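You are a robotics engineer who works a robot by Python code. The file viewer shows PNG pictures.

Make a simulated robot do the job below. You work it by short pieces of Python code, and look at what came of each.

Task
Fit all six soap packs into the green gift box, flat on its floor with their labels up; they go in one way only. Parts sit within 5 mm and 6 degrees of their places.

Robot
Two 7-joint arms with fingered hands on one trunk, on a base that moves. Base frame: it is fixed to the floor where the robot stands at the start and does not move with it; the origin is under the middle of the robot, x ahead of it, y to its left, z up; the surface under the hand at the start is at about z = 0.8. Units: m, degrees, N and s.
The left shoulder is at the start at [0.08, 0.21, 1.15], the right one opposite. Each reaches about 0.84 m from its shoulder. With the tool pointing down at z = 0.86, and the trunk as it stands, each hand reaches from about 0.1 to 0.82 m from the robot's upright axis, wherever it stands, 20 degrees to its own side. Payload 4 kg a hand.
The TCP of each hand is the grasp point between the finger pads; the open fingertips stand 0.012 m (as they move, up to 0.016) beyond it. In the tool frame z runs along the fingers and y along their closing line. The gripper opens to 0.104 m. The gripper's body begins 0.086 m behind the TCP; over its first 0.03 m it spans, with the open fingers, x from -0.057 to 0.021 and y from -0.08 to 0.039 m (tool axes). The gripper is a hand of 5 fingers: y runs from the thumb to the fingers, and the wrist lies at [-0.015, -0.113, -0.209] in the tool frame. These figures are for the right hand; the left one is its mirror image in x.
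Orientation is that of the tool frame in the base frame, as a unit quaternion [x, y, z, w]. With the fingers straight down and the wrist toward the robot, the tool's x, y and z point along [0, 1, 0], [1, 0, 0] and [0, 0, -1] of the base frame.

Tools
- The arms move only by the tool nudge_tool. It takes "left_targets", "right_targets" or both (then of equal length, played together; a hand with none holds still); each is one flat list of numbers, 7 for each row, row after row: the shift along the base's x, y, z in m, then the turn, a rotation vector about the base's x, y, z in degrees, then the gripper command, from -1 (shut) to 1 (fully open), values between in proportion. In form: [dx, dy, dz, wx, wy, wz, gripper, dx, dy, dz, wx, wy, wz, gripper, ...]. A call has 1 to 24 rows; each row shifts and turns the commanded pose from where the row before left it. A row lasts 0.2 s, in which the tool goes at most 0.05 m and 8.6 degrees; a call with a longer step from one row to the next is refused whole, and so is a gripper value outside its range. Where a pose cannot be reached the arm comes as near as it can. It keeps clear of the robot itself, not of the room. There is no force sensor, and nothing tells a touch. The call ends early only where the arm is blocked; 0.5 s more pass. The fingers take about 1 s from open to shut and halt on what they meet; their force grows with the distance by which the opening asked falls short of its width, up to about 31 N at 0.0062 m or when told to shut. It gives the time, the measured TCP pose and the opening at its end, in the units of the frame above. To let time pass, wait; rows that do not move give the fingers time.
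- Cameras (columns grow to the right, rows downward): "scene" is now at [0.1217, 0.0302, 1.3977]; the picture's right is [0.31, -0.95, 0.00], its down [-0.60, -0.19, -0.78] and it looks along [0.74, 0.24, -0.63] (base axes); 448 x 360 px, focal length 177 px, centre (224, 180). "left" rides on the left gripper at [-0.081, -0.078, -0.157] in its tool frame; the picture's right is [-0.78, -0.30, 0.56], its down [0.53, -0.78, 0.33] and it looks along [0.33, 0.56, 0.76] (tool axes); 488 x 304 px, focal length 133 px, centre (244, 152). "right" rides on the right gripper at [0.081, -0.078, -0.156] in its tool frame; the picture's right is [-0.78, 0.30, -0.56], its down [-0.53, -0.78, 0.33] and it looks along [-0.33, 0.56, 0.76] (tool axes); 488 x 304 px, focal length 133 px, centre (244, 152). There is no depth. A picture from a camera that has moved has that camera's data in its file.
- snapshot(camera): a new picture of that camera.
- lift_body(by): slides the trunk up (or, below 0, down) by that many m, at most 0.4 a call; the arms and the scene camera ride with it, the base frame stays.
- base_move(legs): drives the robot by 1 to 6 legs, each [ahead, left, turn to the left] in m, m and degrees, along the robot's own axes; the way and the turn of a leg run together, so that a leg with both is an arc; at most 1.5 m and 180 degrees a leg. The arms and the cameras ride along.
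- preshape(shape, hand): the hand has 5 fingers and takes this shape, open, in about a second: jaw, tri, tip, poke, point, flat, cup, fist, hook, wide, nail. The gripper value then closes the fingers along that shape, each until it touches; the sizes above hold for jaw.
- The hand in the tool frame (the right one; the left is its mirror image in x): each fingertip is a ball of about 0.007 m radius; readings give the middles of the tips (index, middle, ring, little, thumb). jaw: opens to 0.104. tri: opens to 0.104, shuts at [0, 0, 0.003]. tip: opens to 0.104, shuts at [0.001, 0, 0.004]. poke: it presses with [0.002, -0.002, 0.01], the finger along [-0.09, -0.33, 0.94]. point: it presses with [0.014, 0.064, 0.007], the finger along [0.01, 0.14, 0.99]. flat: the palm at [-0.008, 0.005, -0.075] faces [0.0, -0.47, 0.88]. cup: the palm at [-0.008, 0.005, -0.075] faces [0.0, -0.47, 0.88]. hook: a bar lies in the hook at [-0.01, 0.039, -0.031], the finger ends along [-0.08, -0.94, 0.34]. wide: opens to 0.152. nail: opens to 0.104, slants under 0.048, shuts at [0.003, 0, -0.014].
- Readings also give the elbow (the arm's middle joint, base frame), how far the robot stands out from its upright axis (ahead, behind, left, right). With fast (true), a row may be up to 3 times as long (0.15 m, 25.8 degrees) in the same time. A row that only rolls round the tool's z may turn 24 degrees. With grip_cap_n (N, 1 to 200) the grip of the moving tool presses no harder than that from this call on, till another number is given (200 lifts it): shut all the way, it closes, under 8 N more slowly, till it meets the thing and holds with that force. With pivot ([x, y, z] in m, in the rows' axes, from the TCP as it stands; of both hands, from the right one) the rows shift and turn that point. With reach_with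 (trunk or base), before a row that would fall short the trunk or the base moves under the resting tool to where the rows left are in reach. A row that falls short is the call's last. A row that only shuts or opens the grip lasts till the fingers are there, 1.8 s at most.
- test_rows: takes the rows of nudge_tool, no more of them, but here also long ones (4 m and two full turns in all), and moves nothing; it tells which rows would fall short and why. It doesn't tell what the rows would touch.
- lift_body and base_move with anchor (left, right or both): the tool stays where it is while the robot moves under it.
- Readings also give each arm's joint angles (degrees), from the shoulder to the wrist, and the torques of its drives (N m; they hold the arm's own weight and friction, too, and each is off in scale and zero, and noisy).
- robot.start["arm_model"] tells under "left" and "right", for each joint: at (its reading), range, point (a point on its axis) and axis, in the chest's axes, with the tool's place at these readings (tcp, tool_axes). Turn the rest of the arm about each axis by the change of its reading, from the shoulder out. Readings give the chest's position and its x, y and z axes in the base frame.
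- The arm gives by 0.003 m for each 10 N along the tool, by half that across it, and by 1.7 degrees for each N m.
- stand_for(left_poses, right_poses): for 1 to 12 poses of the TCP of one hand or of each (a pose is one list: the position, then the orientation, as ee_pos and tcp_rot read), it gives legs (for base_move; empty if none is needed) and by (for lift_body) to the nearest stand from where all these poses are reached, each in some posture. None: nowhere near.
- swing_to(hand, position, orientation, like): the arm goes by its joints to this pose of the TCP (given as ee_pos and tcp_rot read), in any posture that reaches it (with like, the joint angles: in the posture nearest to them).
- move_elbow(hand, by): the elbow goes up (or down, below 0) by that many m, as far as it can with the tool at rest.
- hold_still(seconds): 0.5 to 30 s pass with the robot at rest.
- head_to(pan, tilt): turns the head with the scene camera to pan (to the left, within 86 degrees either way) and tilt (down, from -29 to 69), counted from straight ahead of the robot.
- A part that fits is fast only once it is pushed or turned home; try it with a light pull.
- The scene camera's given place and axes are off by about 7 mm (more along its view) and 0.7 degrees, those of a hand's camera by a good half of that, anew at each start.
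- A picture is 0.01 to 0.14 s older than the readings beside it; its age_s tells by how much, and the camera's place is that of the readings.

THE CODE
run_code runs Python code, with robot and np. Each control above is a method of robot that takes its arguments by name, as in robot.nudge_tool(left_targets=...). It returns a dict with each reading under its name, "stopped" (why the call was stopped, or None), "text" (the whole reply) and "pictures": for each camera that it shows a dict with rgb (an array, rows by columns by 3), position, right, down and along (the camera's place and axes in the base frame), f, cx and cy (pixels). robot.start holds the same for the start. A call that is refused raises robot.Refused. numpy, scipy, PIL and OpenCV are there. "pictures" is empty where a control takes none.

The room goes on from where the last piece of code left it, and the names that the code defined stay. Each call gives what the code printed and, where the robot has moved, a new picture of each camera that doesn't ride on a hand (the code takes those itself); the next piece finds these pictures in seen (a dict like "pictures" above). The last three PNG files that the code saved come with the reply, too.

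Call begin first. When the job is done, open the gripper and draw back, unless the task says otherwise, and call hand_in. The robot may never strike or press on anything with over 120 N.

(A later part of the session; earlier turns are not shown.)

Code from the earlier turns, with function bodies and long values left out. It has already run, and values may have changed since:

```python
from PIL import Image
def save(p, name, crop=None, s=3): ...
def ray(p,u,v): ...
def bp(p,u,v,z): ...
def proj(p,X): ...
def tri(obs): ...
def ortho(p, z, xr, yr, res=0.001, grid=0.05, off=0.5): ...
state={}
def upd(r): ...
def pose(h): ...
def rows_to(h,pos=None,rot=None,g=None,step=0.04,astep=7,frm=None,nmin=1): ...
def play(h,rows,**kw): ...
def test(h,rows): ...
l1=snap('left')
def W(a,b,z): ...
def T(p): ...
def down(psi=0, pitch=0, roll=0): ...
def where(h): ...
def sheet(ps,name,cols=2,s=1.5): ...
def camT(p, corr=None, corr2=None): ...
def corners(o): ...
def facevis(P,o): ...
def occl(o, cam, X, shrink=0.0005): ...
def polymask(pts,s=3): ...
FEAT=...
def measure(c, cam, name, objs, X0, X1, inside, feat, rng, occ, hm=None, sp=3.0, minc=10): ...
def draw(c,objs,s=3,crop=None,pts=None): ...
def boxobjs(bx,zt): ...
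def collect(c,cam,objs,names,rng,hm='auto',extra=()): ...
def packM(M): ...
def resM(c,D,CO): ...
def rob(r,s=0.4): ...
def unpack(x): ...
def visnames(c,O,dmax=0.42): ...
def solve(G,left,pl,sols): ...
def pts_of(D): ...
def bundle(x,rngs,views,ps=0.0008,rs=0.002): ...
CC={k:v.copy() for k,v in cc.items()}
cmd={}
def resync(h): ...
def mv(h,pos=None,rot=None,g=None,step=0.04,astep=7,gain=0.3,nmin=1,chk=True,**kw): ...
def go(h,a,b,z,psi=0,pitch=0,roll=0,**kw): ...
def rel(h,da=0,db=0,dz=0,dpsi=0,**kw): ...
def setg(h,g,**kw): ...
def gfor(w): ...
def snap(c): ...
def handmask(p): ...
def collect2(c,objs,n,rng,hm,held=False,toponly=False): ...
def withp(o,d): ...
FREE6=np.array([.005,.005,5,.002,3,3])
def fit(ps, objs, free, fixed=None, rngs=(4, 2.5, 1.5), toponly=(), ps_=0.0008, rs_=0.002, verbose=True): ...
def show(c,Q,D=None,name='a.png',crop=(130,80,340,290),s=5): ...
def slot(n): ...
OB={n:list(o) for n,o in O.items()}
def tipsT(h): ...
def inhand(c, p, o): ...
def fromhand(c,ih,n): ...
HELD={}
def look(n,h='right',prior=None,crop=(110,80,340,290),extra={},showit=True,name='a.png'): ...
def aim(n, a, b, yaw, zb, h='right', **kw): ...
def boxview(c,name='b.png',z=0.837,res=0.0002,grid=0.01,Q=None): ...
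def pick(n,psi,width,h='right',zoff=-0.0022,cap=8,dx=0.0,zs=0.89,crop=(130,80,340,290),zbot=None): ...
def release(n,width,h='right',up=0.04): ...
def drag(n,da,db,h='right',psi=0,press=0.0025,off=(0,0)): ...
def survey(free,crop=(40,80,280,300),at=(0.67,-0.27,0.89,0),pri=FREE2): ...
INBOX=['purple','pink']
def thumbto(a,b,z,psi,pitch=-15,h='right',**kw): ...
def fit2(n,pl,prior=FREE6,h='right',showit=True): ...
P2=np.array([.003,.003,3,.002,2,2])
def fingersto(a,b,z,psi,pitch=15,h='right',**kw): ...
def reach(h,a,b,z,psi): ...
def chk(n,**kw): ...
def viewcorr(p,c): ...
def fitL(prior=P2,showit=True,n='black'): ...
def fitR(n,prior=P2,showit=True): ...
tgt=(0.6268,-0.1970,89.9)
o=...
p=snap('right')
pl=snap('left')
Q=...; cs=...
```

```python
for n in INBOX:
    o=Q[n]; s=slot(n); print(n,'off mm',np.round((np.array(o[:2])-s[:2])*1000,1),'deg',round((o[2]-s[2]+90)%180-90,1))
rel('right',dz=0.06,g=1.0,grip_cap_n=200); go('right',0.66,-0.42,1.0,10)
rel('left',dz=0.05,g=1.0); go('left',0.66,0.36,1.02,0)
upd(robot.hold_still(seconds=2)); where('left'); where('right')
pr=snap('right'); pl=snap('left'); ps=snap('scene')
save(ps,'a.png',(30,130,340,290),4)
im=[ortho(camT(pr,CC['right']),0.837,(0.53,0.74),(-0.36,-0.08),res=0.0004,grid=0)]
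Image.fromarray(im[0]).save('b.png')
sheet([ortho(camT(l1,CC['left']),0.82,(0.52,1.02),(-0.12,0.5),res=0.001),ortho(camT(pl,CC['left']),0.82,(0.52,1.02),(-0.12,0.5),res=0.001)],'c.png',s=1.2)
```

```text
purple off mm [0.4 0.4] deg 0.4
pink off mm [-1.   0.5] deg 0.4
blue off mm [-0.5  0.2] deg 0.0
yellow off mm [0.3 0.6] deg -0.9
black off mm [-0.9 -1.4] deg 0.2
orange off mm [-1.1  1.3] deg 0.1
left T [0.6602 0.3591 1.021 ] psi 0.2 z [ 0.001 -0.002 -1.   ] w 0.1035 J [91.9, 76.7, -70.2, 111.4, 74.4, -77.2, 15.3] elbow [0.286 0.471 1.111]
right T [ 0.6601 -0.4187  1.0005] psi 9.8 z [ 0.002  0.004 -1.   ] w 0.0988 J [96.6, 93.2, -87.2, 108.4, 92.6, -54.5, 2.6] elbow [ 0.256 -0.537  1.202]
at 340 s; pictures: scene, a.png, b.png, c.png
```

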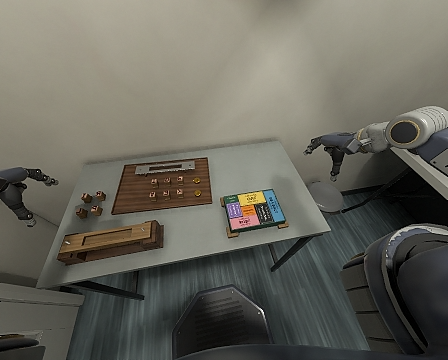

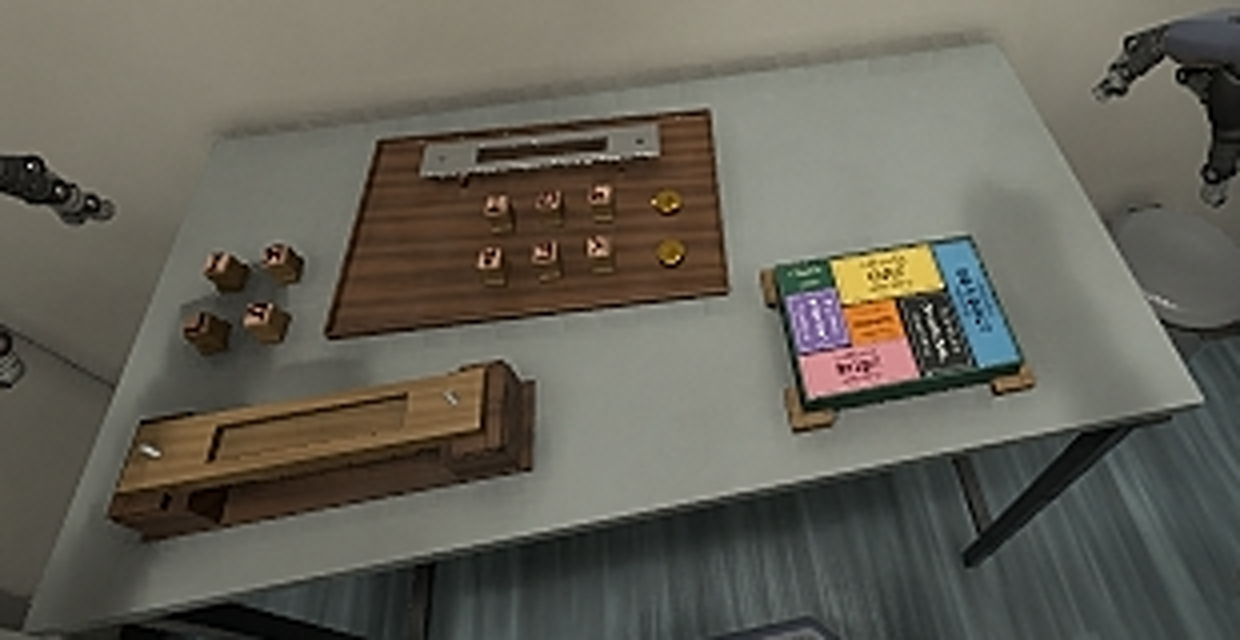

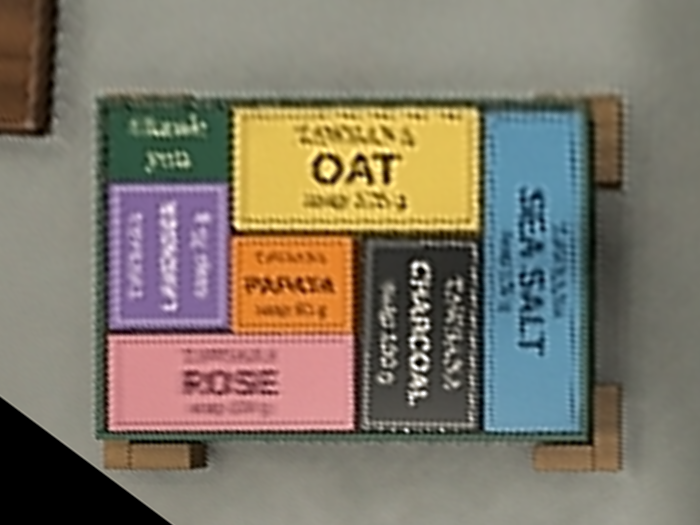

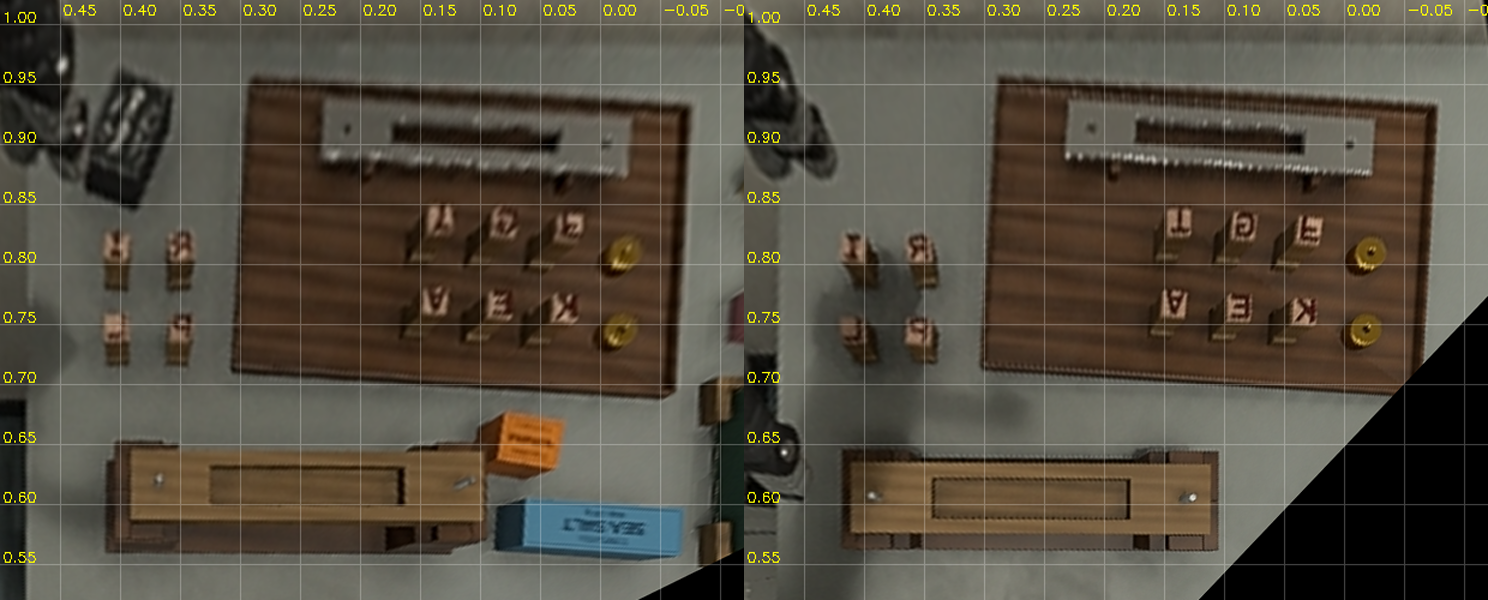

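Request:
hand_in()

```text
Handed in.
```

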